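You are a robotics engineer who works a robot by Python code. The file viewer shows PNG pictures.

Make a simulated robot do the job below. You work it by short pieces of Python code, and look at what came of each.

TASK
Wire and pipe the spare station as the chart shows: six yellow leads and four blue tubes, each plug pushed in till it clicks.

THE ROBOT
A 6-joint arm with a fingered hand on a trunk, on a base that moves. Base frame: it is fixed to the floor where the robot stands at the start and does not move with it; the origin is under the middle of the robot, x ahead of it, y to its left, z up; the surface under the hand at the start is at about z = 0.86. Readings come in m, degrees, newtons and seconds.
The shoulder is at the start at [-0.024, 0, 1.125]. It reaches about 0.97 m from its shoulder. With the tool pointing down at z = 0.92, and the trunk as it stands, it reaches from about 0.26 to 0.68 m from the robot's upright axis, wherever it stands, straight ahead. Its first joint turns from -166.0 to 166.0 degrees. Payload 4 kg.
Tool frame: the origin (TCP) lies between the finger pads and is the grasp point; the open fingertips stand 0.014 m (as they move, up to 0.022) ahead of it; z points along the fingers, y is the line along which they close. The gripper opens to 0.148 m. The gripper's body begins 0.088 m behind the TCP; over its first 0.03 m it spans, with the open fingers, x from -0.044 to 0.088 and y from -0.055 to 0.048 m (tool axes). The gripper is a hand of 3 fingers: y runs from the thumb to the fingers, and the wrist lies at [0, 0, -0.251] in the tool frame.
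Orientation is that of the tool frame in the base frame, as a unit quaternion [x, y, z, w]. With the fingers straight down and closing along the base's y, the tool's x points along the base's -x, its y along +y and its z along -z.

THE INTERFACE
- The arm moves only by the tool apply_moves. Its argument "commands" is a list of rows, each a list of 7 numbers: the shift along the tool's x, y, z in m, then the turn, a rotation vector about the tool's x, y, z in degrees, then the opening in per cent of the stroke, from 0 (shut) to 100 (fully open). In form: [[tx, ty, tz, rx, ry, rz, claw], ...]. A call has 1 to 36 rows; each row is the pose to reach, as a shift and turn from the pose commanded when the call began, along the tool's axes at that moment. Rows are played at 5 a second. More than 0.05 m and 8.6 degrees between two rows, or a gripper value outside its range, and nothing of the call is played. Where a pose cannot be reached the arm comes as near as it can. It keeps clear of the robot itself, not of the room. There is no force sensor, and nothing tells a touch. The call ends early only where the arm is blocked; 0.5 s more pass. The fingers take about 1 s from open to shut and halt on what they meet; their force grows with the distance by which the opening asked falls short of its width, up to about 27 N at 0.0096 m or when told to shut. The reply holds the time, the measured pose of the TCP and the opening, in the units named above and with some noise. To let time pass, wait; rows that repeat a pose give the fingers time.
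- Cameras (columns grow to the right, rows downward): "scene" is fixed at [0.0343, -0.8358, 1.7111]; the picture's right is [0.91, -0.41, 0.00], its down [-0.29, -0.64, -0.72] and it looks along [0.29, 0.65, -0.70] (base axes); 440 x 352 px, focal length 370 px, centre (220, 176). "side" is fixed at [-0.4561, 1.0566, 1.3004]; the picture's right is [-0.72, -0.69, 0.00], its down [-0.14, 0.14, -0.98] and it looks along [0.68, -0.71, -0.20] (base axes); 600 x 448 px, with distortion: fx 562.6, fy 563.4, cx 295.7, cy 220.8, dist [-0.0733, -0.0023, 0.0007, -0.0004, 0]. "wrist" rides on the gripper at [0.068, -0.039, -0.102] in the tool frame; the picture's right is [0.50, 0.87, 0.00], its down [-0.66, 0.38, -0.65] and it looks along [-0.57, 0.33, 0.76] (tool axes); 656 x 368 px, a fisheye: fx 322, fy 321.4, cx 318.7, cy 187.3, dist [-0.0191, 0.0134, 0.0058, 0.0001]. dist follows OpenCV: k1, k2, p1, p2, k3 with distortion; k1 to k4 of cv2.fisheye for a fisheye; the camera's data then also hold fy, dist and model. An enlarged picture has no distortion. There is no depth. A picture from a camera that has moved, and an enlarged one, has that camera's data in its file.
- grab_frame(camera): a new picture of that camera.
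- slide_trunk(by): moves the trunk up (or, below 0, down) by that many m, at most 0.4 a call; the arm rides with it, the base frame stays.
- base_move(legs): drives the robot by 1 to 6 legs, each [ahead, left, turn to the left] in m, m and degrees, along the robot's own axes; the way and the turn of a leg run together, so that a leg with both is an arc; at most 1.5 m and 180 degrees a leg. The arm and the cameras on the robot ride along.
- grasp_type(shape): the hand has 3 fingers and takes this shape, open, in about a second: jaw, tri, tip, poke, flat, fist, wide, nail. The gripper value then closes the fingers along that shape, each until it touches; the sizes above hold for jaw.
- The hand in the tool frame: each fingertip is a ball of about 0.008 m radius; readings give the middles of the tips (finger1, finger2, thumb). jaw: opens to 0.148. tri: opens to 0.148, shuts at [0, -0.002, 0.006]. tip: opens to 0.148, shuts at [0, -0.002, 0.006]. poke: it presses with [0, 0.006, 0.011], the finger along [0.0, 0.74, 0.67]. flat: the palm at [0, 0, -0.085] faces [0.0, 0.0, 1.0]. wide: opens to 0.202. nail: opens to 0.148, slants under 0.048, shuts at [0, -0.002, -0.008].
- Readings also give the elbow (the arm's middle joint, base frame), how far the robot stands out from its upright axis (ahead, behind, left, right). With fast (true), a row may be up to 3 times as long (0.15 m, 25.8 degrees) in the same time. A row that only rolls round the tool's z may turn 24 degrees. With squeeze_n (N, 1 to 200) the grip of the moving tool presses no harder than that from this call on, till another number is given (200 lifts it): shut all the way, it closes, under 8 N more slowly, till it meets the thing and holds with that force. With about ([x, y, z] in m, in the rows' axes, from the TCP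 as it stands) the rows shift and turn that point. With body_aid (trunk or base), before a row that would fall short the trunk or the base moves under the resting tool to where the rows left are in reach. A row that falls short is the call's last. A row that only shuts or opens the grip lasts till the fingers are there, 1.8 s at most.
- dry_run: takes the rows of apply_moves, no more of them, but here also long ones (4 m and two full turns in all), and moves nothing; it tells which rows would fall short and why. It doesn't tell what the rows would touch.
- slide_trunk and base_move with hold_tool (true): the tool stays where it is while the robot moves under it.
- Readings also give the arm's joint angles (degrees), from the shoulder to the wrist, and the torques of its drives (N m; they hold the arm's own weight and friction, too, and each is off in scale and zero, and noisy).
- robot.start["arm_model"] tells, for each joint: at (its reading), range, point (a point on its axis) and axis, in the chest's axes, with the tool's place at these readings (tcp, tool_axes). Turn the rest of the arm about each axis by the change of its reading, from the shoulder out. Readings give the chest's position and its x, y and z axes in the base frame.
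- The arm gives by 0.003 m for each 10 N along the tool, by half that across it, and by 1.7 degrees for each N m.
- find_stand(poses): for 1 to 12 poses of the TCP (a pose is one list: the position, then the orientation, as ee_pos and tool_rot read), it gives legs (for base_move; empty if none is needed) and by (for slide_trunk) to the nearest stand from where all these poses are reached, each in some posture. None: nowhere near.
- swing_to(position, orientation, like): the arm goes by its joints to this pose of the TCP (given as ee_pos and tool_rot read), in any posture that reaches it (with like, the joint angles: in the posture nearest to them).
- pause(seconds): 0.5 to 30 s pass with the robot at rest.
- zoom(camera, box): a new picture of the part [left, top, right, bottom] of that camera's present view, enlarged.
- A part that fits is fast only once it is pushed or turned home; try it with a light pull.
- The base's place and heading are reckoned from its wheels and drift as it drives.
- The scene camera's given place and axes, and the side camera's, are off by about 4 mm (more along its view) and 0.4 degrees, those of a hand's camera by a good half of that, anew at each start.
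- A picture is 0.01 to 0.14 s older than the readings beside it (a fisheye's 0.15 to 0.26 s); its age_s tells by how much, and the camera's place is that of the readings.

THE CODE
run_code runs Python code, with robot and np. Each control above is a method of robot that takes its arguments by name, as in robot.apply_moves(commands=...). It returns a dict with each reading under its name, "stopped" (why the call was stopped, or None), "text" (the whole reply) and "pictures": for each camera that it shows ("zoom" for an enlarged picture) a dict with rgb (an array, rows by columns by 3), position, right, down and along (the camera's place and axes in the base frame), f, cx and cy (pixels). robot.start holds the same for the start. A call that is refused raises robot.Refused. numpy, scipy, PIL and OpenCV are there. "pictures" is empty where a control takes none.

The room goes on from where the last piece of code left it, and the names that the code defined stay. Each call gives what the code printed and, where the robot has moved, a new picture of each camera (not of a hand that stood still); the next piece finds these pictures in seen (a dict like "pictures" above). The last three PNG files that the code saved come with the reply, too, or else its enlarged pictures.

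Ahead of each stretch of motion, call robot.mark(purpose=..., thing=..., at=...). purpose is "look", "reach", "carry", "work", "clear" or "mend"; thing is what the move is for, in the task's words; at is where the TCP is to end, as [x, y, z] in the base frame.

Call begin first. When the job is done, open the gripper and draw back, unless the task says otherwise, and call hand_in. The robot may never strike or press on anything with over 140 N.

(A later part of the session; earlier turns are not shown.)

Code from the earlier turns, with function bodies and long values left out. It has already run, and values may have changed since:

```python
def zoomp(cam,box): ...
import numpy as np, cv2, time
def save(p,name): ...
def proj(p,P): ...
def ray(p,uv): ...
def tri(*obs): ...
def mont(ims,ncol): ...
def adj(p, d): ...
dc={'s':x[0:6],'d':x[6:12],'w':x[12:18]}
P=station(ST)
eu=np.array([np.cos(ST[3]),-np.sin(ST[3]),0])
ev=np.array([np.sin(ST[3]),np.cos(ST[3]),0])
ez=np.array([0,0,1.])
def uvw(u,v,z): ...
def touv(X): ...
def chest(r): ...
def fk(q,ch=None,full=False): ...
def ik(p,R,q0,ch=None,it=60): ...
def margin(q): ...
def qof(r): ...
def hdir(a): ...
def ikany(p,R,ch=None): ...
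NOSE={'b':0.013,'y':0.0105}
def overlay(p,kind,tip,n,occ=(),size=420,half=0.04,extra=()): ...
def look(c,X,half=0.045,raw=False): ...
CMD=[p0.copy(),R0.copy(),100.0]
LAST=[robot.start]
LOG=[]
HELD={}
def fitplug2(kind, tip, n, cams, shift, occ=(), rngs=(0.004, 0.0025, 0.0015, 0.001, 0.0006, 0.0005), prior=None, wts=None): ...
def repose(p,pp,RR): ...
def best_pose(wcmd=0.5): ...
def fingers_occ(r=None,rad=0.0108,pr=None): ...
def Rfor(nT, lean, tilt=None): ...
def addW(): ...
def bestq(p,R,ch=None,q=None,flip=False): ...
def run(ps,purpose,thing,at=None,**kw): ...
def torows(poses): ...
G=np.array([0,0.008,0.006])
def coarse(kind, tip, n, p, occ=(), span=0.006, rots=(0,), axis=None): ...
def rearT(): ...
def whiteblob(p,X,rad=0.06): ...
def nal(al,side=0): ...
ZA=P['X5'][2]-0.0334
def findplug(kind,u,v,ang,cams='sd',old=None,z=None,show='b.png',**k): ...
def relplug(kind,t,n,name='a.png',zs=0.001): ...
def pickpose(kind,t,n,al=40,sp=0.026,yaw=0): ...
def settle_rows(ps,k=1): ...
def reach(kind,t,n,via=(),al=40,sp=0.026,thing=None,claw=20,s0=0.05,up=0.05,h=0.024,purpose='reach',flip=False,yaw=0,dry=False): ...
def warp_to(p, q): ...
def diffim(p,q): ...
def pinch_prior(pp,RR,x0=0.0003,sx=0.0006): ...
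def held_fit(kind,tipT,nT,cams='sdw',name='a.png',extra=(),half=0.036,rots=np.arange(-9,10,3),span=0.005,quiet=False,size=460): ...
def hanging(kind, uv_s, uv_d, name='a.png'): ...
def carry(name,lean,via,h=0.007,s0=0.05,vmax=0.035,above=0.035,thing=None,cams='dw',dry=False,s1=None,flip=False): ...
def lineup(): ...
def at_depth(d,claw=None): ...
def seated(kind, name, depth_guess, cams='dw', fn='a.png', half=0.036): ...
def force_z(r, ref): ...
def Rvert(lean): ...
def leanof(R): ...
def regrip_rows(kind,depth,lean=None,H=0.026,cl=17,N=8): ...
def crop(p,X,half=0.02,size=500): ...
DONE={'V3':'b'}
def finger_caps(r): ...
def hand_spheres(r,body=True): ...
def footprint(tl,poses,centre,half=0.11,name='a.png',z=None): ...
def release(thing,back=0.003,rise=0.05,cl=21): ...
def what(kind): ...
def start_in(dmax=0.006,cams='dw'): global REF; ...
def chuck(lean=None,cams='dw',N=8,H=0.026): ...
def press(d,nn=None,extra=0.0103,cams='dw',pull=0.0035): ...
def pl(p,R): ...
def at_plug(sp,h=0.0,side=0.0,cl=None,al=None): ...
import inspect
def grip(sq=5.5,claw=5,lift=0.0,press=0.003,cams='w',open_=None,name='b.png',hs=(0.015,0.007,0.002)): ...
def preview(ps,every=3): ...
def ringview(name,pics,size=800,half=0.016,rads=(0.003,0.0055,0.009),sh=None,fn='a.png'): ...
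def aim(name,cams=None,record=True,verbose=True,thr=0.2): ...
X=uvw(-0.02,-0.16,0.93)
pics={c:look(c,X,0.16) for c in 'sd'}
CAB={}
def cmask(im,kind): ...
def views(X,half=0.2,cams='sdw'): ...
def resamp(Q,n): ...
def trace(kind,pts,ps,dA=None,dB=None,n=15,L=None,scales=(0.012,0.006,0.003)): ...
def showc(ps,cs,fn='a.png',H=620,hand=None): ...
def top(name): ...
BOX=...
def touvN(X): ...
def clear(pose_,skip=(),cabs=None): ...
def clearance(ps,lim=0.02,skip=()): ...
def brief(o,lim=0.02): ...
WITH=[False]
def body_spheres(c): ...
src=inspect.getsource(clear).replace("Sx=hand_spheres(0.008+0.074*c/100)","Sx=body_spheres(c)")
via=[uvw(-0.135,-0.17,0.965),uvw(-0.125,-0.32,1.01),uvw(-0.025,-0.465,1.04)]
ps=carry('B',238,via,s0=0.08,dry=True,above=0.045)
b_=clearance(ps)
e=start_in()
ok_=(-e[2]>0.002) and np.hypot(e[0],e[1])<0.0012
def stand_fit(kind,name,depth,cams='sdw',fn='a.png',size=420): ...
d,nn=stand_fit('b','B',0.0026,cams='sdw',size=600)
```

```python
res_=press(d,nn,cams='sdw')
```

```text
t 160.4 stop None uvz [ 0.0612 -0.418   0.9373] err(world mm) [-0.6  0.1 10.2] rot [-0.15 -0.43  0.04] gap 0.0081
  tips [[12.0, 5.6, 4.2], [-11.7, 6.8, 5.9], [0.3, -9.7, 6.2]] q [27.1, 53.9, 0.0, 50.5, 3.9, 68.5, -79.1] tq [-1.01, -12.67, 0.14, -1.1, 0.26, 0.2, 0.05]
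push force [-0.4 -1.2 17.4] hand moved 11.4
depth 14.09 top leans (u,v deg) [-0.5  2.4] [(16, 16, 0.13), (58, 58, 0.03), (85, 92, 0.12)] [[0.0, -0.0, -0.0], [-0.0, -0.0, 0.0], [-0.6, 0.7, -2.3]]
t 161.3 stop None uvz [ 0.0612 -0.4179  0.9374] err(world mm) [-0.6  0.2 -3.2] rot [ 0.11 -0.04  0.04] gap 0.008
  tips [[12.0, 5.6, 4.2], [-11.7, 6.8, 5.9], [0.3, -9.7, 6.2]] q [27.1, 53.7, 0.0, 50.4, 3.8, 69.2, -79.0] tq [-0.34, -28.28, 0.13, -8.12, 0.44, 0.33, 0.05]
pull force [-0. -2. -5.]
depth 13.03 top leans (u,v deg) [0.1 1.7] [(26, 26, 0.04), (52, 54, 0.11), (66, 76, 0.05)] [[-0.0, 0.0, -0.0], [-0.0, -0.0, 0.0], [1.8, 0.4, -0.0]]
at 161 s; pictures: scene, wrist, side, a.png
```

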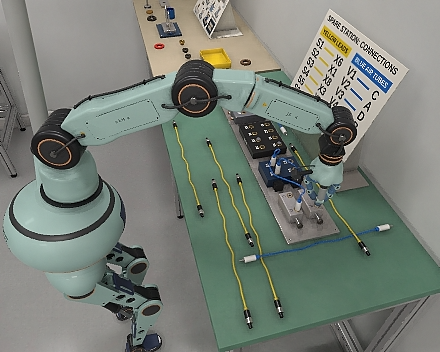

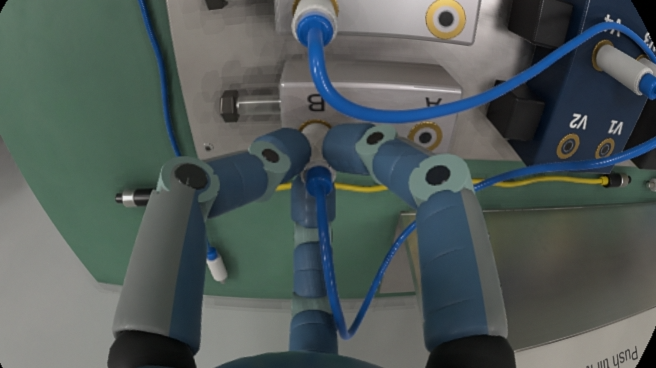

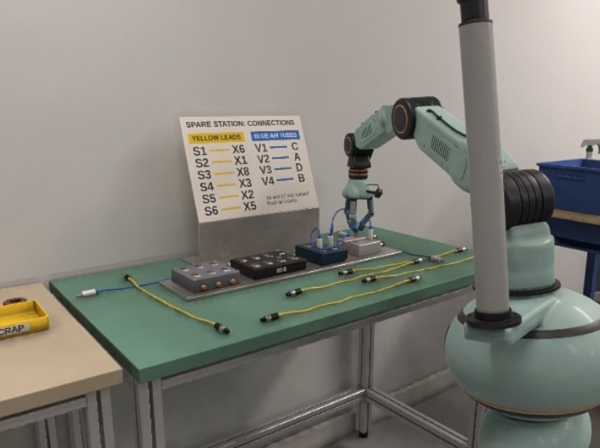

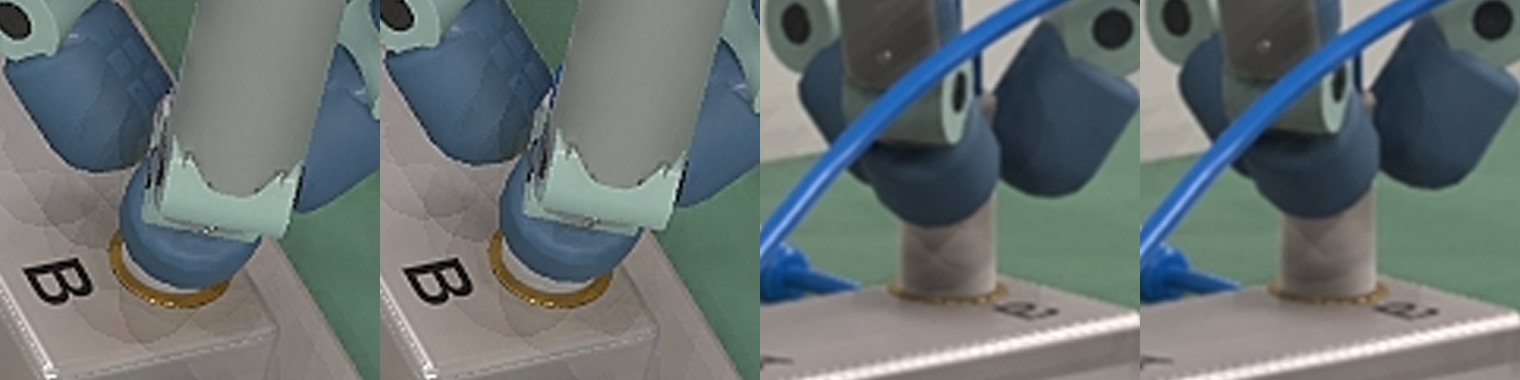

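```python
DONE['B']='b'
r=release('blue tube plug in B',rise=0.10)
X=uvw(0.03,-0.32,0.94)
pics={c:look(c,X,0.18) for c in 'sd'}
save(mont([crop(pics[c],X,0.18,900) for c in 'sd'],2),'b.png')
print({k:v for k,v in LAST[0].items() if k not in('pictures','text')})
```

```text
Traceback (most recent call last):
  File "code107", line 2, in <module>
    r=release('blue tube plug in B',rise=0.10)
  File "code72", line 4, in release
    return go([(p-ez*back,R,cl),(p-ez*(back-0.002),R,cl),(p+ez*0.012,R,cl),(p+ez*(rise*0.65),R,cl),(p+ez*rise,R,cl)],quiet=True)
  File "code14", line 39, in go
    ch=poses[i:i+k]; r=robot.apply_moves(commands=torows(ch),**kw); CMD[:]=[ch[-1][0].copy(),ch[-1][1].copy(),float(ch[-1][2])]; took(r)
                       ~~~~~~~~~~~~~~~~~^^^^^^^^^^^^^^^^^^^^^^^^^^
Refused: row 4 steps farther than a row can; nothing moved
at 161 s; pictures: scene, wrist, side
```

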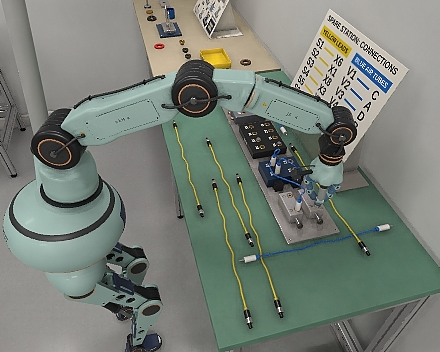

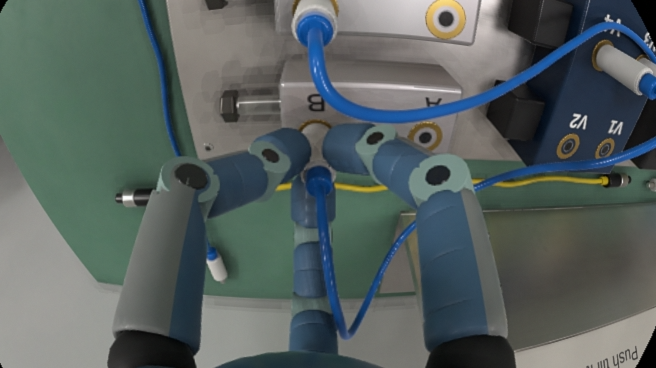

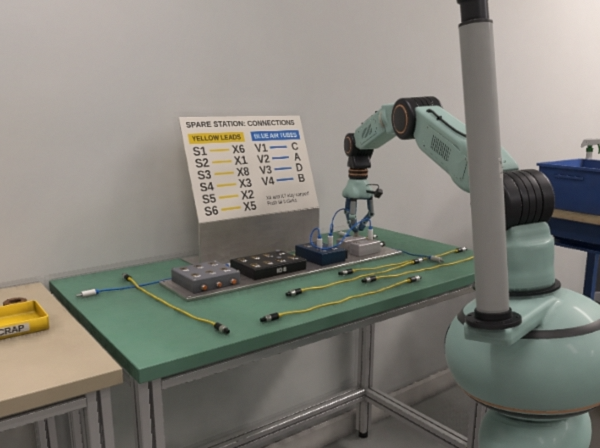

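```python
def release(thing,back=0.003,rise=0.07,cl=21,drift=np.zeros(3)):
    p,R=CMD[0].copy(),CMD[1].copy(); n_=int(np.ceil((rise-0.012)/0.036)); hs=0.012+(rise-0.012)*np.sin(np.arange(1,n_+1)/n_*np.pi/2*0.8)/np.sin(np.pi*0.4)
    ps=[(p-ez*back,R,cl),(p-ez*(back-0.002),R,cl),(p+ez*0.012,R,cl)]+[(p+ez*h+drift*((h-0.012)/(rise-0.012))**2,R,cl) for h in hs]
    return run(ps,'clear',thing,quiet=True)
r=release('blue tube plug in B',rise=0.10)
X=uvw(0.03,-0.32,0.94)
pics={c:look(c,X,0.18) for c in 'sd'}
save(mont([crop(pics[c],X,0.18,900) for c in 'sd'],2),'b.png')
print({k:v for k,v in LAST[0].items() if k not in('pictures','text')})
```

```text
rows 6 margin 32 maxstep 5 err 0.0000 q end [ 28.  50.  40.   4.  83. -79.] min|q6| 69
{'stopped': None, 'time_s': 163.0, 'ee_pos': [0.5842, -0.3038, 1.0425], 'tool_rot': [0.335, 0.942, 0.001, 0.001], 'finger_gap': 0.0328, 'shape': 'jaw', 'fingertips': [[0.0209, 0.013, 0.0051], [-0.02, 0.0119, 0.0061], [0.0001, -0.0241, 0.0066]], 'joint angles': [27.7, 49.4, 0.0, 41.9, 3.7, 81.9, -78.7], 'joint torques': [0.97, -24.23, -0.22, -6.95, 0.07, 0.11, 0.05], 'elbow': [0.2736, -0.1427, 1.3015], "joints allow a turn about the tool's z of": [250.0, -90.0], 'trunk travel left (down, up)': [-0.275, 0.042], 'robot x, y, heading': [-0.0011, 0.0024, -0.2], 'stands out': [0.649, 0.278, 0.354, 0.362], 'chest position': [-0.054, 0.0006, 1.1275], 'chest axes': [[0.9912, 0.0, -0.1323], [0.0, 1.0, 0.0], [0.1323, 0.0, 0.9912]]}
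at 163 s; pictures: scene, wrist, side, b.png
```

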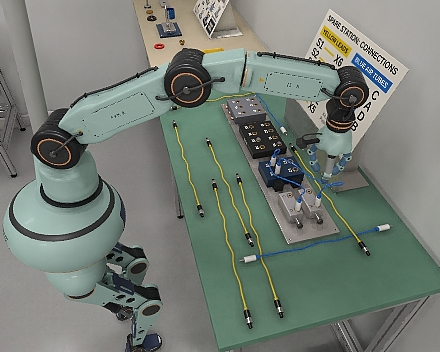

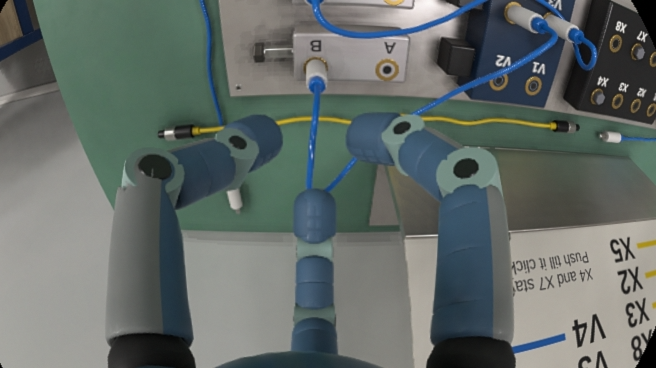

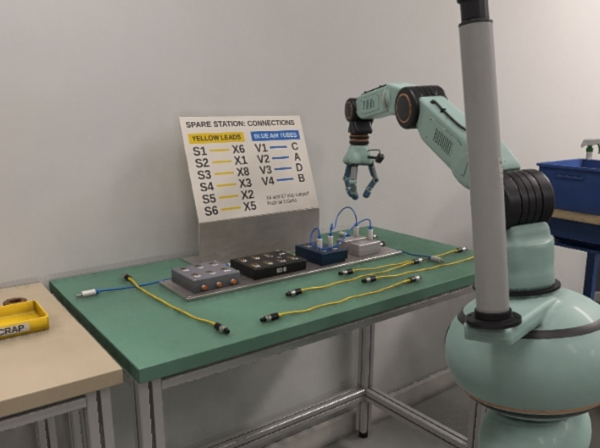

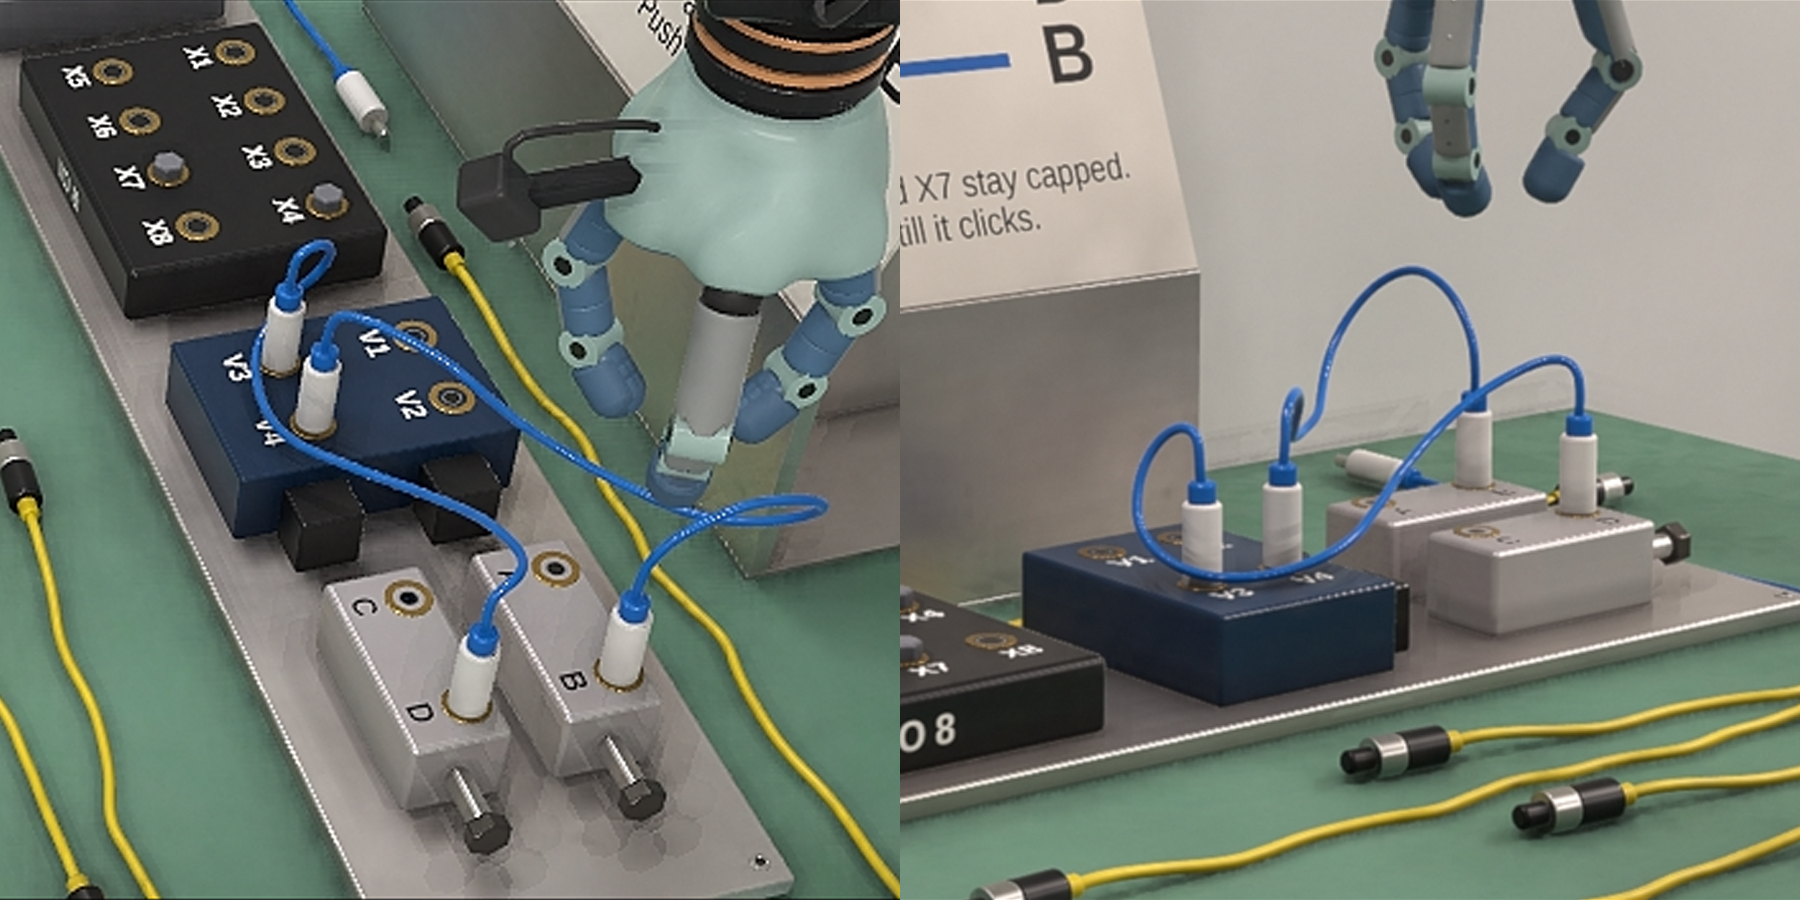

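```python
vs=views(uvw(0.03,-0.32,0.94),0.2)
sp_=pics['s']; dp_=pics['d']
def uncrop(p,X,half,size,xy):
    c=proj(p,X); k=size/(2*half/(np.linalg.norm(X-p['position'])/p['f'])); return (np.array(xy,float)-size/2)/k+c
pr_=[((345,316),(1295-900,390)),((520,425),(1300-900,436)),((822,503),(1415-900,270))]
ini=[tri((sp_,uncrop(sp_,X,0.18,900,a)),(dp_,uncrop(dp_,X,0.18,900,b))) for a,b in pr_]
print([(touv(a).round(3),e) for a,e in ini])
CAB['V4']=trace('b',[top('V4'),ini[0][0],ini[1][0],(ini[1][0]+ini[2][0])/2+eu*0.015,ini[2][0],top('B')+ez*0.025+eu*0.005,top('B')],vs,ez,ez)
showc(vs,[CAB['V4']]); print(touv(CAB['V4'][::6]).round(3).tolist(),np.linalg.norm(np.diff(CAB['V4'],axis=0),axis=1).sum())
a=adj(zoomp('scene',[270,0,420,200]),dc['s']); b=adj(zoomp('side',[160,100,340,270]),dc['d'])
print(a['rgb'].shape,b['rgb'].shape)
save(np.concatenate([cv2.resize(p['rgb'],None,fx=800/p['rgb'].shape[0],fy=800/p['rgb'].shape[0]) for p in (a,b)],1),'b.png')
```

```text
[(array([ 0.003, -0.269,  0.974]), [1.57, 1.57]), (array([ 0.06 , -0.318,  0.942]), [1.71, 1.71]), (array([ 0.117, -0.43 ,  0.991]), [2.9, 2.9])]
[[-0.0, -0.26, 0.947], [0.003, -0.263, 0.968], [0.017, -0.278, 0.97], [0.034, -0.291, 0.963], [0.05, -0.302, 0.949], [0.065, -0.316, 0.94], [0.082, -0.329, 0.931], [0.092, -0.35, 0.934], [0.108, -0.373, 0.94], [0.124, -0.389, 0.951], [0.128, -0.404, 0.969], [0.12, -0.418, 0.985], [0.098, -0.422, 0.991], [0.077, -0.418, 0.983], [0.064, -0.417, 0.965]] 0.35023730978218764
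(352, 440, 3) (447, 600, 3)
at 163 s; pictures: a.png
```

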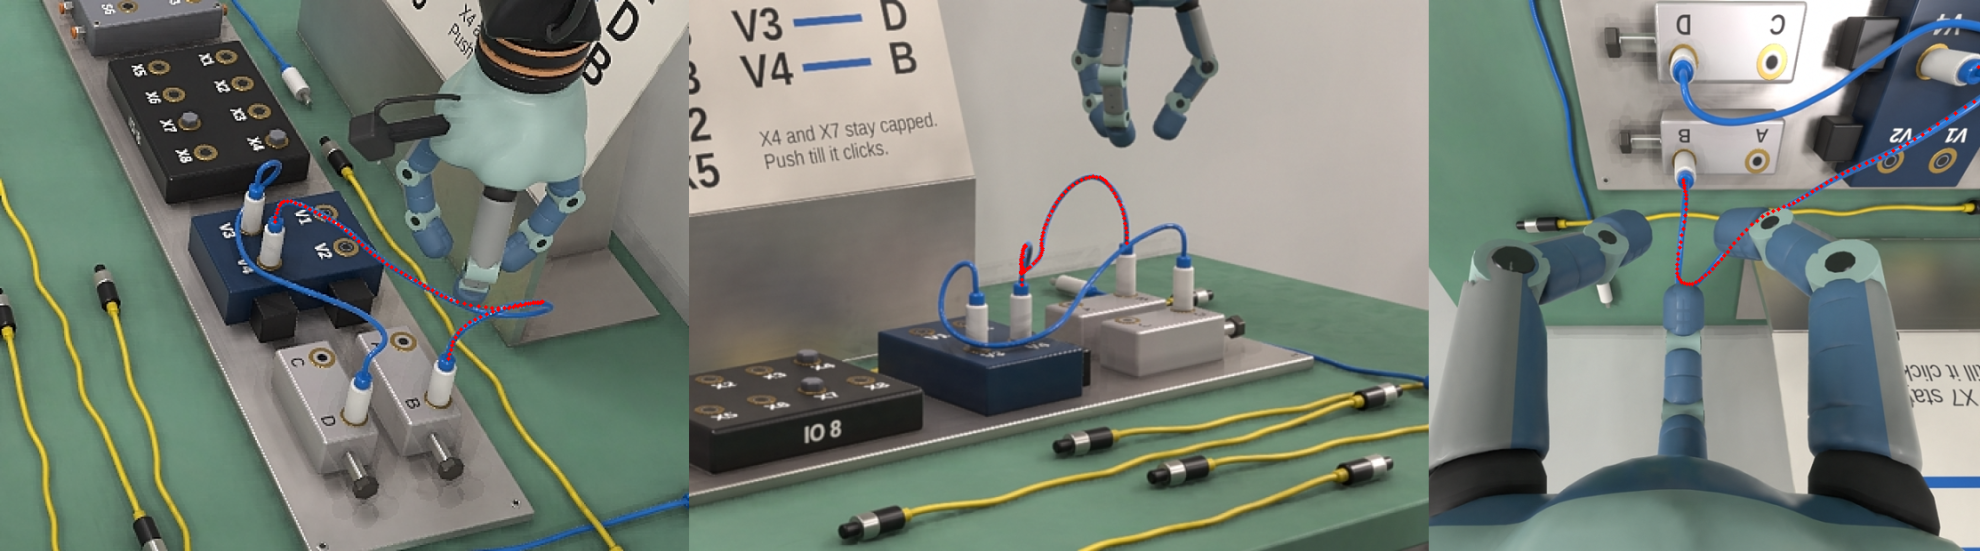

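```python
save(np.concatenate([cv2.resize(p['rgb'],None,fx=2 if p is a else 1.6,fy=2 if p is a else 1.6)[:704] for p in (a,b)],1),'b.png')
```

```text
at 163 s; pictures: b.png
```

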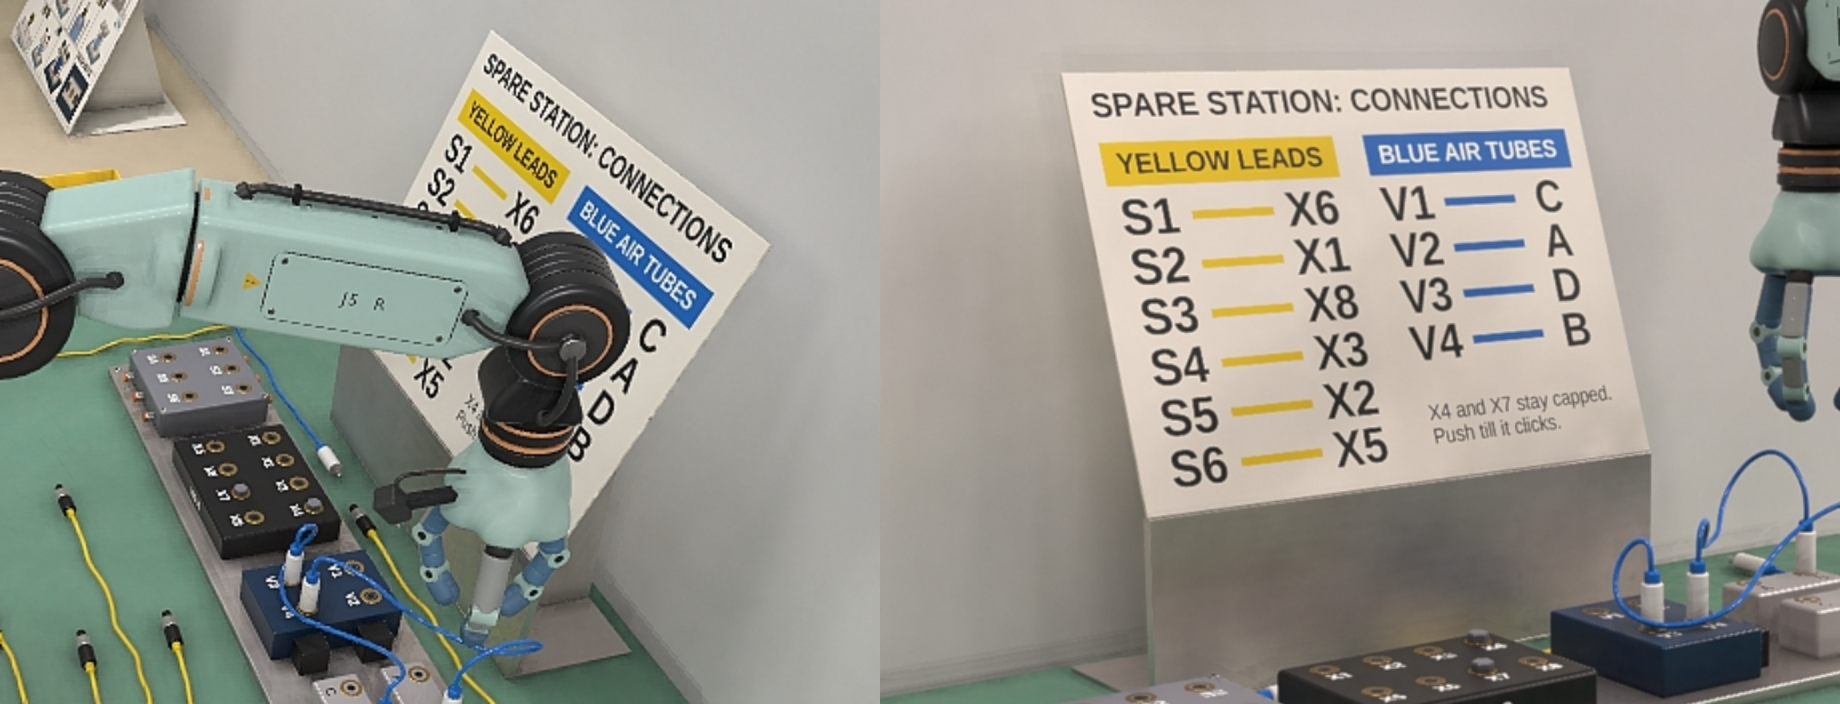

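```python
for sa_,sb_ in (((492,31),(1062,73)),((770,245),(1568,68))):
    X_,e_=tri((a,np.array(sa_)/2),(b,(np.array(sb_)-[880,0])/1.6)); print(touv(X_).round(3),e_)
for xy in ((1148,518),(1650,451)):
    o=b['position']; d_=ray(b,(np.array(xy)-[880,0])/1.6); d_=d_[1] if isinstance(d_,tuple) else d_; s_=(0.155-touv(o)[0])/(d_@eu); print(touv(o+d_*s_).round(3))
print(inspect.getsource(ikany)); 
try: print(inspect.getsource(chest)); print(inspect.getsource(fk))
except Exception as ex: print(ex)
print(chest(LAST[0]))
print(LAST[0]['text'])
```

```text
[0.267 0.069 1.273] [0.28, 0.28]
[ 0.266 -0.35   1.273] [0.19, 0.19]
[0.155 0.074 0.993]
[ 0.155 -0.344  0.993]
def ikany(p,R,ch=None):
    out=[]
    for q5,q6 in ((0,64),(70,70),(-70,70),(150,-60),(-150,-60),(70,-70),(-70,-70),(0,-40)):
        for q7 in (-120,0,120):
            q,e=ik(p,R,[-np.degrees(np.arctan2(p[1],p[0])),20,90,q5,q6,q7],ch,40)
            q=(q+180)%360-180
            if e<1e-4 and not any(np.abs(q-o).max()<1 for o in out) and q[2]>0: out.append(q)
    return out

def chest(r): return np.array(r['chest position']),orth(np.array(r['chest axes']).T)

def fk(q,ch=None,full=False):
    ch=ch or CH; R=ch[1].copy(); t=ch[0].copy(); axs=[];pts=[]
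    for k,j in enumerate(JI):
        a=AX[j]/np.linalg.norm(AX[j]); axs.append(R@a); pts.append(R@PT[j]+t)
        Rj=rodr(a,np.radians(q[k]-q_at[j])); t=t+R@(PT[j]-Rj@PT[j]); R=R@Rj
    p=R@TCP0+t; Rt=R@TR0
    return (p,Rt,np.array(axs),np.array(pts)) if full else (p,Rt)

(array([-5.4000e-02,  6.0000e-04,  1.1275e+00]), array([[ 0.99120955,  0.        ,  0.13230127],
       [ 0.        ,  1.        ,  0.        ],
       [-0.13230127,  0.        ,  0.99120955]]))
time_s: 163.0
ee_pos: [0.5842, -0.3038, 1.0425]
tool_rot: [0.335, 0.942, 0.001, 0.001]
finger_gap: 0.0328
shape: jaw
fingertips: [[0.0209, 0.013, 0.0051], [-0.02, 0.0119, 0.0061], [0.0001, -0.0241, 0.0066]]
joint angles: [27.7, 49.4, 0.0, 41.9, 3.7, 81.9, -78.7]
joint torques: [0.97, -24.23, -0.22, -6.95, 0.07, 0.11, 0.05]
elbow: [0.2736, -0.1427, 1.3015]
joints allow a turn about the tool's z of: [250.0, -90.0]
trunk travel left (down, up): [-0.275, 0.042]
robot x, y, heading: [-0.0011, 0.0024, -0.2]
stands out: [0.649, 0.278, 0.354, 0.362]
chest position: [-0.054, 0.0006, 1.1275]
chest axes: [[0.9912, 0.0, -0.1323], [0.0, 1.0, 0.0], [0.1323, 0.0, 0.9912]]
at 163 s; pictures: none, as the robot has not moved
```

```python
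CHA=np.radians(21.8); BOX['stand']=(0.155,0.3,-0.352,0.074,0.993)
def clear(pose_,skip=(),cabs=None,done=None):
    p,R,c=pose_; Sx=body_spheres(c); X=p+Sx[:,:3]@R.T; rad=Sx[:,3]; U=touvN(X); out={}
    for k,(u0,u1,v0,v1,z1) in BOX.items():
        d=np.stack([np.maximum(u0-U[:,0],U[:,0]-u1),np.maximum(v0-U[:,1],U[:,1]-v1),U[:,2]-z1],1); out[k]=(np.linalg.norm(np.maximum(d,0),axis=1)+np.minimum(d.max(1),0)-rad).min()
    a_=(0.155-U[:,0])*np.cos(CHA)+(U[:,2]-0.993)*np.sin(CHA); s_=-(0.155-U[:,0])*np.sin(CHA)+(U[:,2]-0.993)*np.cos(CHA)
    d=np.stack([a_,np.maximum(-0.352-U[:,1],U[:,1]-0.074),np.maximum(-s_,s_-0.302)],1); out['chart']=(np.linalg.norm(np.maximum(d,0),axis=1)+np.minimum(d.max(1),0)-rad).min()
    for k in (DONE if done is None else done):
        z=np.clip(X[:,2],P[k][2],P[k][2]+0.033); out['p'+k]=(np.linalg.norm(X-np.c_[np.tile(P[k][:2],(len(X),1)),z],axis=1)-rad-0.0075).min()
    for k,C in (CAB if cabs is None else cabs).items(): out['c'+k]=(np.linalg.norm(X[:,None]-C[None],axis=2)-rad[:,None]-0.002).min()
    return {k:v for k,v in out.items() if k not in skip}
picks={'B3L':('b',0.119,0.42,90),'Y5R':('y',0.14,-0.59,-88),'Y6F':('y',0.217,0.272,0),'Y6N':('y',-0.28,0.24,180),'B4F':('b',0.26,-0.517,0),'B4N':('b',-0.203,-0.517,180),'Y1L':('y',-0.264,0.157,90),'Y1R':('y',-0.264,-0.346,-90),'Y2L':('y',-0.161,0.01,90),'Y2R':('y',-0.155,-0.488,-90),'Y3L':('y',-0.196,-0.2,90),'Y3R':('y',-0.23,-0.695,-90),'Y4L':('y',-0.113,-0.195,90),'Y4R':('y',-0.15,-0.69,-90)}
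def pk(nm,al=45,yaw=0):
    k,u,v,an=picks[nm]; return pickpose(k,uvw(u,v,ZA),hdir(an),al,0.026,yaw)[:2]
for nm in ('B3L','Y5R','Y6F'):
    p_,R_=pk(nm); print(nm,robot.dry_run(commands=torows([(p_,R_,20)]))['text'][:500])
ch0=chest(LAST[0])
def bq(p,R,ch):
    c=[x for x in ikany(p,R,ch)]; 
    if not c: return None
    return max(c,key=lambda x:margin(x)+(30 if x[4]>0 else 0))
for base in ((0,0),(0.10,0.08),(0.13,0.1),(0.15,0.1)):
    ch=(ch0[0]+np.array([base[0],base[1],0]),ch0[1]); o=[]
    for nm in picks:
        q=bq(*pk(nm),ch); o.append('%s:%s'%(nm,'-' if q is None else '%d/e%d/w%d'%(margin(q),q[2],q[4])))
    print(base,' '.join(o))
for al,yaw in ((45,0),(40,0),(45,10),(50,0)):
    print(al,yaw,brief(clear(pk('Y5R',al,yaw)+(18,)),0.03))
```

```text
B3L would fall short: row 1 (row 1: the arm is stretched; short by 0.625 m and 116.0 degrees; no clear posture reaches the last pose from here; it does with the base 0.2 m ahead and 0.0 to the left; with body_aid the robot looks for a place from which the rows are in reach)
fingertips at the last pose, as now bent (base frame): [[0.79, 0.468, 0.868], [0.75, 0.475, 0.868], [0.773, 0.497, 0.893]]
Y5R would fall short: row 1 (row 1: the arm is stretched; short by 0.098 m and 24.0 degrees; no clear posture reaches the last pose from here; it does with the base 0.1 m ahead and 0.0 to the left; it does with the tool turned by [-3.0, -21.0, 21.0] degrees about the base axes; with body_aid the robot looks for a place from which the rows are in reach)
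fingertips at the last pose, as now bent (base frame): [[0.619, -0.445, 0.868], [0.659, -0.451, 0.868], [0.636, -0.473, 0.893]]
Y6F would fall short: row 1 (row 1: the arm is stretched; short by 0.101 m and 18.0 degrees; no clear posture reaches the last pose from here; it does with the base 0.2 m ahead and 0.0 to the left; with body_aid the robot looks for a place from which the rows are in reach)
fingertips at the last pose, as now bent (base frame): [[0.807, 0.337, 0.868], [0.814, 0.378, 0.868], [0.836, 0.354, 0.893]]
(0, 0) B3L:- Y5R:- Y6F:- Y6N:18/e45/w96 B4F:36/e38/w29 B4N:17/e53/w97 Y1L:15/e131/w39 Y1R:11/e135/w47 Y2L:28/e118/w48 Y2R:30/e116/w43 Y3L:30/e116/w59 Y3R:32/e114/w31 Y4L:46/e100/w63 Y4R:45/e101/w33
(0.1, 0.08) B3L:36/e38/w52 Y5R:45/e47/w51 Y6F:60/e66/w29 Y6N:40/e88/w74 B4F:50/e52/w32 B4N:26/e62/w88 Y1L:-3/e150/w46 Y1R:-5/e152/w44 Y2L:14/e132/w50 Y2R:19/e127/w37 Y3L:27/e119/w62 Y3R:33/e113/w24 Y4L:39/e107/w66 Y4R:43/e103/w25
(0.13, 0.1) B3L:54/e56/w47 Y5R:52/e54/w46 Y6F:65/e77/w28 Y6N:44/e97/w70 B4F:52/e54/w33 B4N:28/e64/w86 Y1L:-8/e155/w48 Y1R:-8/e155/w45 Y2L:10/e136/w50 Y2R:17/e129/w36 Y3L:27/e119/w62 Y3R:33/e112/w23 Y4L:38/e108/w66 Y4R:43/e103/w23
(0.15, 0.1) B3L:60/e64/w44 Y5R:57/e61/w44 Y6F:64/e82/w28 Y6N:45/e101/w67 B4F:56/e60/w33 B4N:31/e68/w83 Y1L:-12/e159/w49 Y1R:-11/e158/w47 Y2L:7/e139/w49 Y2R:14/e132/w36 Y3L:25/e121/w61 Y3R:27/e113/w23 Y4L:36/e110/w65 Y4R:41/e105/w23
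45 0 chart -8 cV4 -5 table -1 stand 13 plate 14
40 0 chart -19 cV4 -15 stand -5 table -2 plate 10
45 10 cV4 -11 table -1 chart 19 plate 19 stand 29
50 0 table -1 chart 6 cV4 7 plate 19
at 163 s; pictures: scene, wrist, side
```

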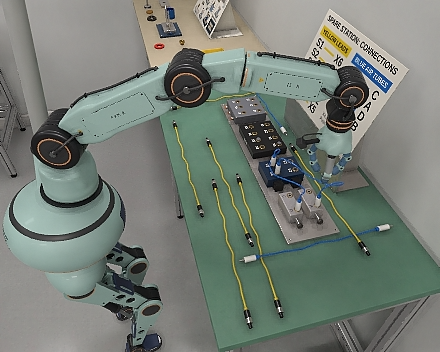

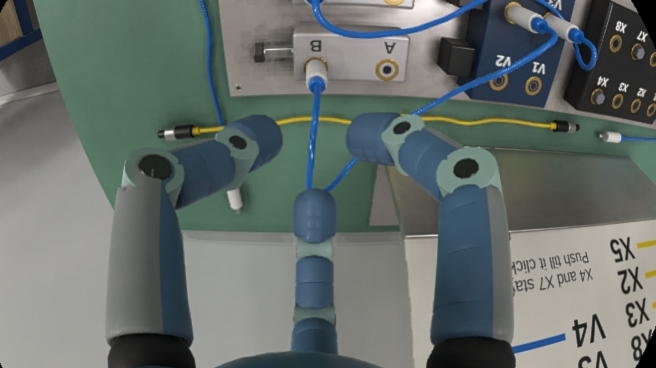

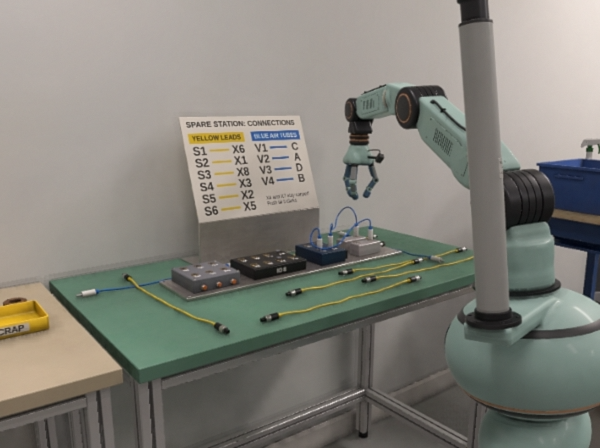

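```python
YS=['S1','S2','S3','S4','S5','S6','X1','X2','X3','X5','X6','X8']
nTy=np.array([0,-np.sin(np.radians(42)),np.cos(np.radians(42))]); tTy=G+nTy*0.037+np.array([0,-0.001,-0.001])
def Tpose(name,lean,depth=0.003,kind='y'):
    tT_=G+nTy*(0.027+NOSE[kind])+np.array([0,-0.001,-0.001]); R=Rfor(nTy,lean); return P[name]-ez*depth-R@tT_,R
def plugclear(pose_,names):
    p,R,c=pose_; Sx=hand_spheres(0.008+0.074*c/100); X=p+Sx[:,:3]@R.T; rad=Sx[:,3]; o=[]
    for k in names:
        z=np.clip(X[:,2],P[k][2],P[k][2]+0.030); d1=(np.linalg.norm(X-np.c_[np.tile(P[k][:2],(len(X),1)),z],axis=1)-rad-0.0075).min()
        z=np.clip(X[:,2],P[k][2],P[k][2]+0.046); d2=(np.linalg.norm(X-np.c_[np.tile(P[k][:2],(len(X),1)),z],axis=1)-rad-0.003).min(); o.append(min(d1,d2))
    return np.array(o)
ch1=(ch0[0]+np.array([0.10,0.08,0]),ch0[1]); LE=np.arange(70,295,5); TAB={}; FIX={}; QQ={}
ALLP=YS+['V1','V3','V4']
for nm in YS:
    for le in LE:
        p_,R_=Tpose(nm,le); TAB[nm,le]=np.minimum(plugclear((p_,R_,7),ALLP),plugclear((p_,R_,15),ALLP))
        o=clear((p_,R_,15),cabs={},done=[]); FIX[nm,le]=min(o['chart'],o['stand'])
        az=np.degrees(np.arctan2(P[nm][1]-0.08,P[nm][0]-0.1))+9.2; s_=1 if le>180+az else -1
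        q,e_=ik(p_,R_,[-az+20*s_,35,90,70*s_,45,-130 if s_>0 else 100],ch1,60); QQ[nm,le]=(q,e_)
for nm in ('S2','X2','S5','X6'):
    print(nm)
    for le in LE[::2]:
        t_=TAB[nm,le]; print('  ',le,'fix %d'%(FIX[nm,le]*1000),'q',QQ[nm,le][0].round(0),'%.3f'%QQ[nm,le][1],' '.join('%s %d'%(k,v*1000) for k,v in zip(ALLP,t_) if v<0.006 and k!=nm))
```

```text
S2
   70 fix 63 q [-25.  84.  -2. -30. 124. 136.] 0.029 S1 -3
   80 fix 70 q [-26.  70.  28. -32. 106. 136.] 0.007 S1 -9
   90 fix 74 q [-28.  66.  37. -36.  99. 131.] 0.000 S1 -16
   100 fix 78 q [-29.  59.  52. -40.  88. 129.] 0.000 S1 -9
   110 fix 83 q [-30.  53.  63. -44.  79. 127.] 0.000 S1 -3
   120 fix 88 q [-31.  48.  73. -49.  70. 125.] 0.000 S1 3
   130 fix 91 q [-31.  44.  82. -55.  62. 124.] 0.000 S4 4
   140 fix 94 q [-31.  40.  90. -61.  54. 123.] 0.000 S4 -8
   150 fix 97 q [-30.  37.  97. -69.  46. 123.] 0.000 S1 5 S4 -13
   160 fix 93 q [-29.  34. 104. -79.  39. 123.] 0.000 S1 2 S3 4 S4 -1 S5 4
   170 fix 90 q [-27.  32. 109. -91.  31. 126.] 0.000 S1 0 S3 0 S5 -6
   180 fix 87 q [ -24.   30.  113. -106.   25.  131.] 0.000 S1 -2 S3 -2 S5 -16
   190 fix 82 q [ -20.   28.  116. -128.   19.  142.] 0.000 S1 0 S3 0 S5 -6
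   200 fix 77 q [ -16.   27.  117. -159.   14.  162.] 0.000 S1 4 S3 2 S5 4 S6 -1
   210 fix 73 q [ -12.   27.  117.  161.   14. -169.] 0.000 S3 5 S6 -13
   220 fix 68 q [  -8.   28.  115.  125.   17. -144.] 0.000 S6 -8
   230 fix 61 q [  -5.   29.  112.  102.   23. -131.] 0.000 S6 4
   240 fix 56 q [  -2.   31.  108.   85.   30. -125.] 0.000 S3 3
   250 fix 53 q [  -0.   34.  102.   73.   37. -122.] 0.000 S3 -3
   260 fix 51 q [   1.   37.   96.   64.   45. -121.] 0.000 S3 -9
   270 fix 46 q [   2.   40.   88.   56.   54. -121.] 0.000 S3 -16
   280 fix 33 q [   2.   44.   80.   50.   62. -123.] 0.000 S3 -9
   290 fix 18 q [   2.   48.   71.   44.   71. -124.] 0.000 S3 -3
X2
   70 fix -26 q [-12.  56.  56. -32.  92. 140.] 0.000 X1 -3
   80 fix -19 q [-14.  52.  65. -36.  84. 137.] 0.000 X1 -9
   90 fix 0 q [-15.  47.  74. -41.  76. 134.] 0.000 X1 -16
   100 fix 21 q [-16.  44.  83. -46.  68. 132.] 0.000 X1 -9
   110 fix 44 q [-17.  40.  91. -52.  61. 130.] 0.000 X1 -3
   120 fix 53 q [-17.  36.  98. -60.  54. 130.] 0.000 X1 3
   130 fix 60 q [-16.  33. 105. -68.  47. 130.] 0.000 X5 4
   140 fix 64 q [-15.  30. 111. -79.  40. 132.] 0.000 X5 -8
   150 fix 68 q [-13.  28. 116. -92.  33. 135.] 0.000 X1 5 X5 -13
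   160 fix 73 q [ -10.   26.  121. -109.   28.  141.] 0.000 X1 2 X3 4 X5 -1 X6 4
   170 fix 77 q [  -7.   25.  124. -130.   23.  151.] 0.000 X1 0 X3 0 X6 -6
   180 fix 80 q [  -2.   24.  126. -156.   20.  166.] 0.000 X1 -2 X3 -2 X6 -16
   190 fix 77 q [   2.   24.  126.  173.   19. -176.] 0.000 X1 0 X3 0 X6 -6
   200 fix 73 q [   7.   24.  125.  145.   21. -159.] 0.000 X1 4 X3 2 X6 4
   210 fix 68 q [  10.   25.  123.  120.   25. -146.] 0.000 X3 5
   220 fix 64 q [  14.   27.  119.  101.   30. -138.] 0.000 
   230 fix 60 q [  16.   29.  114.   86.   36. -133.] 0.000 X8 3
   240 fix 53 q [  18.   32.  109.   75.   43. -131.] 0.000 X3 3
   250 fix 47 q [  19.   35.  102.   65.   50. -130.] 0.000 X3 -3
   260 fix 42 q [  19.   38.   95.   57.   57. -130.] 0.000 X3 -9
   270 fix 39 q [  19.   41.   87.   50.   64. -131.] 0.000 X3 -16
   280 fix 32 q [  18.   45.   79.   44.   72. -133.] 0.000 X3 -9
   290 fix 17 q [  17.   49.   71.   39.   79. -135.] 0.000 X3 -3
S5
   70 fix 112 q [-27.  63.  42. -25. 105. 149.] 0.000 S4 -3
   80 fix 116 q [-29.  58.  52. -30.  97. 145.] 0.000 S4 -9
   90 fix 122 q [-31.  54.  61. -34.  90. 141.] 0.000 S4 -16
   100 fix 129 q [-33.  50.  70. -39.  82. 138.] 0.000 S4 -9
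   110 fix 133 q [-34.  46.  78. -44.  75. 136.] 0.000 S4 -3
   120 fix 137 q [-35.  43.  86. -49.  68. 134.] 0.000 S4 3
   130 fix 142 q [-36.  39.  94. -56.  61. 132.] 0.000 
   140 fix 146 q [-36.  36. 101. -63.  54. 132.] 0.000 
   150 fix 149 q [-35.  33. 108. -72.  47. 132.] 0.000 S4 5
   160 fix 153 q [-34.  30. 114. -83.  41. 133.] 0.000 S4 2 S6 4
   170 fix 149 q [-31.  27. 119. -96.  35. 136.] 0.000 S4 0 S6 0
   180 fix 146 q [ -28.   25.  123. -112.   29.  142.] 0.000 S4 -2 S6 -2
   190 fix 143 q [ -25.   24.  126. -132.   24.  150.] 0.000 S4 0 S6 0
   200 fix 138 q [ -20.   23.  128. -157.   21.  163.] 0.000 S4 4 S6 2
   210 fix 133 q [ -16.   23.  128.  174.   20. -180.] 0.000 S6 5
   220 fix 129 q [ -11.   23.  127.  144.   21. -162.] 0.000 
   230 fix 123 q [  -7.   24.  124.  119.   24. -148.] 0.000 
   240 fix 117 q [  -4.   26.  120.   99.   29. -139.] 0.000 S6 3
   250 fix 112 q [  -2.   28.  115.   83.   35. -133.] 0.000 S6 -3
   260 fix 109 q [   0.   30.  109.   71.   42. -130.] 0.000 S6 -9
   270 fix 106 q [   1.   33.  103.   62.   49. -129.] 0.000 S6 -16
   280 fix 94 q [   1.   37.   96.   54.   56. -130.] 0.000 S6 -9
   290 fix 76 q [   1.   40.   88.   47.   64. -131.] 0.000 S6 -3
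X6
   70 fix 26 q [-14.  47.  76. -31.  83. 147.] 0.000 X5 -3
   80 fix 42 q [-16.  43.  83. -36.  77. 144.] 0.000 X5 -9
   90 fix 61 q [-18.  40.  90. -41.  71. 141.] 0.000 X5 -16
   100 fix 82 q [-19.  37.  97. -48.  65. 140.] 0.000 X5 -9
   110 fix 105 q [-20.  34. 103. -54.  59. 139.] 0.000 X5 -3
   120 fix 115 q [-20.  31. 110. -63.  52. 138.] 0.000 X5 3
   130 fix 122 q [-20.  28. 116. -72.  46. 139.] 0.000 
   140 fix 126 q [-19.  26. 122. -84.  41. 142.] 0.000 
   150 fix 130 q [-16.  23. 127. -98.  36. 146.] 0.000 X5 5
   160 fix 135 q [ -13.   21.  132. -115.   32.  152.] 0.000 X5 2
   170 fix 139 q [  -9.   20.  135. -135.   28.  160.] 0.000 X5 0
   180 fix 142 q [  -4.   19.  137. -158.   27.  170.] 0.000 X5 -2
   190 fix 139 q [   1.   19.  137.  177.   26. -179.] 0.000 X5 0
   200 fix 135 q [   6.   19.  137.  153.   27. -168.] 0.000 X5 4
   210 fix 130 q [  11.   20.  134.  131.   29. -158.] 0.000 
   220 fix 126 q [  15.   22.  131.  111.   32. -150.] 0.000 
   230 fix 122 q [  17.   24.  126.   95.   37. -145.] 0.000 
   240 fix 115 q [  19.   26.  121.   81.   42. -141.] 0.000 
   250 fix 109 q [  20.   29.  115.   70.   48. -139.] 0.000 
   260 fix 104 q [  21.   32.  109.   61.   54. -138.] 0.000 X8 -3
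   270 fix 101 q [  20.   35.  102.   53.   60. -139.] 0.000 X8 -13
   280 fix 93 q [  19.   38.   95.   46.   66. -140.] 0.000 X8 -3
   290 fix 75 q [  18.   41.   88.   40.   73. -142.] 0.000
at 163 s; pictures: none, as the robot has not moved
```

```python
t,n,_=findplug('y',-0.264,-0.346,-90,cams='sd',show='b.png')
via=[uvw(-0.08,-0.385,1.06)]
ps=reach('y',t,n,via=via,al=45,sp=0.0245,claw=19,up=0,dry=True); _=clearance(ps)
pg,R_,_,_=pickpose('y',t,n,45,0.0245); print(bestq(pg,R_))
X=t-n*0.025; save(mont([crop(look(c,X,0.04),X,0.04,700) for c in 'sd'],2),'a.png')
```

```text
tip uv [-0.2636 -0.3432  0.8673] ang -89.6 pitch 0.1 [(187, 191, 0.12), (181, 186, 0.11)] score 4.6
q [ -6.  26. 137. -67.  49. -13.]
rows 14 margin 10 maxstep 11 err 0.0000 q end [ -6.  26. 137. -67.  49. -13.] min|q6| 49
clear mm(row): 
[ -4.82266997  30.05901936 136.1468629  -70.92501749  47.34980037
  -8.02094727]
at 163 s; pictures: b.png, a.png
```

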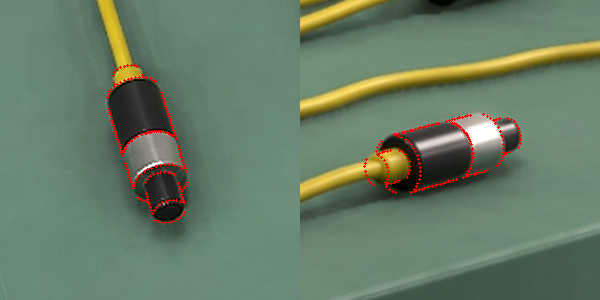

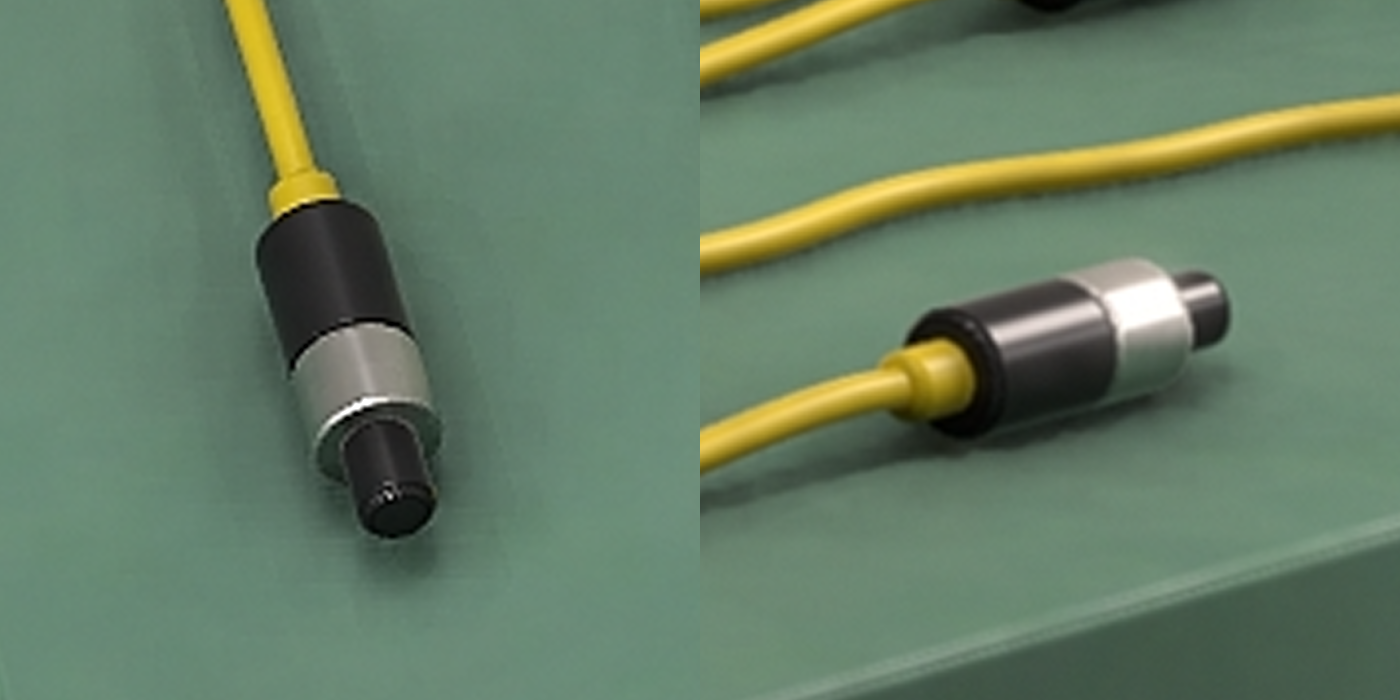

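```python
r=reach('y',t,n,via=via,al=45,sp=0.0255,claw=19,up=0)
```

```text
q [ -6.  26. 137. -67.  49. -13.]
rows 14 margin 10 maxstep 11 err 0.0000 q end [ -6.  26. 137. -67.  49. -13.] min|q6| 49
t 166.4 stop None uvz [-0.2645 -0.3069  0.9017] err(world mm) [-0.9 -1.6 -2.4] rot [-0.06 -0.02 -0.28] gap 0.0279
  tips [[19.3, 11.1, 6.1], [-19.5, 10.5, 5.2], [0.0, -21.6, 5.7]] q [-5.6, 26.5, 0.0, 136.6, -67.2, 48.7, -11.9] tq [0.31, -14.9, -0.16, -1.54, -0.14, 0.75, 0.05]
hand camera: shift uvz [ 2.4 -0.6 -0.6] ang -89.6 [(143, 151, 0.07)] score 4.8
at 167 s; pictures: scene, wrist, side, a.png
```

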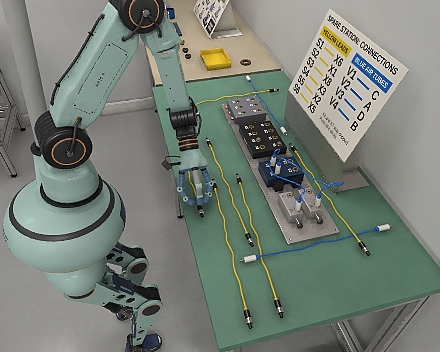

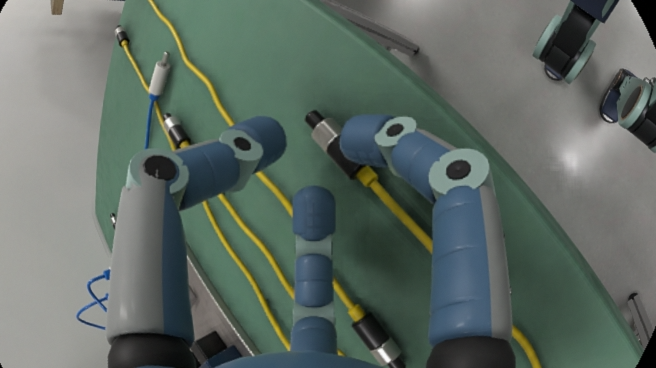

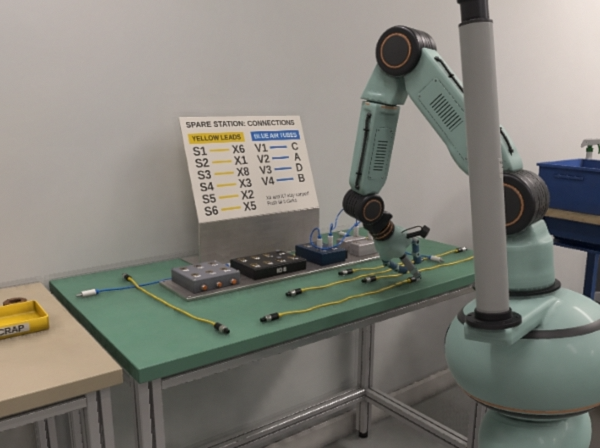

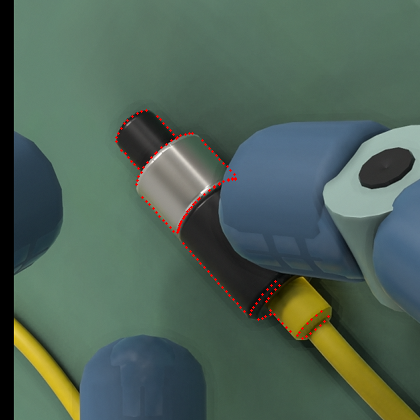

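```python
X=t-n*0.035+ez*0.012
ims=[]
for c in 'sd':
    p=look(c,X,0.045); im=crop(p,X,0.045,800); cc=proj(p,X); k=800/(0.09/(np.linalg.norm(X-p['position'])/p['f']))
    for Xb in CMD[0]+np.array(LAST[0]['fingertips'])@CMD[1].T:
        uv=(proj(p,Xb)-cc)*k+400; cv2.circle(im,(int(uv[0]),int(uv[1])),int(0.008/0.09*800),(255,0,0),1)
    for Xb in (t,t-n*0.01,t-n*0.042):
        uv=(proj(p,Xb)-cc)*k+400; cv2.drawMarker(im,(int(uv[0]),int(uv[1])),(0,255,255),0,12)
    ims.append(im)
save(mont(ims,2),'a.png'); print(LAST[0]['ee_pos'],CMD[0],[l['ee_pos'] for l in LOG[-2:]], fk(qof(LAST[0]),chest(LAST[0]))[0])
```

```text
[0.2812, -0.1428, 0.9018] [ 0.2818691  -0.1415255   0.90355517] [[0.2812, -0.1427, 0.9017], [0.2812, -0.1428, 0.9018]] [ 0.28116644 -0.1418505   0.90291153]
at 167 s; pictures: a.png
```

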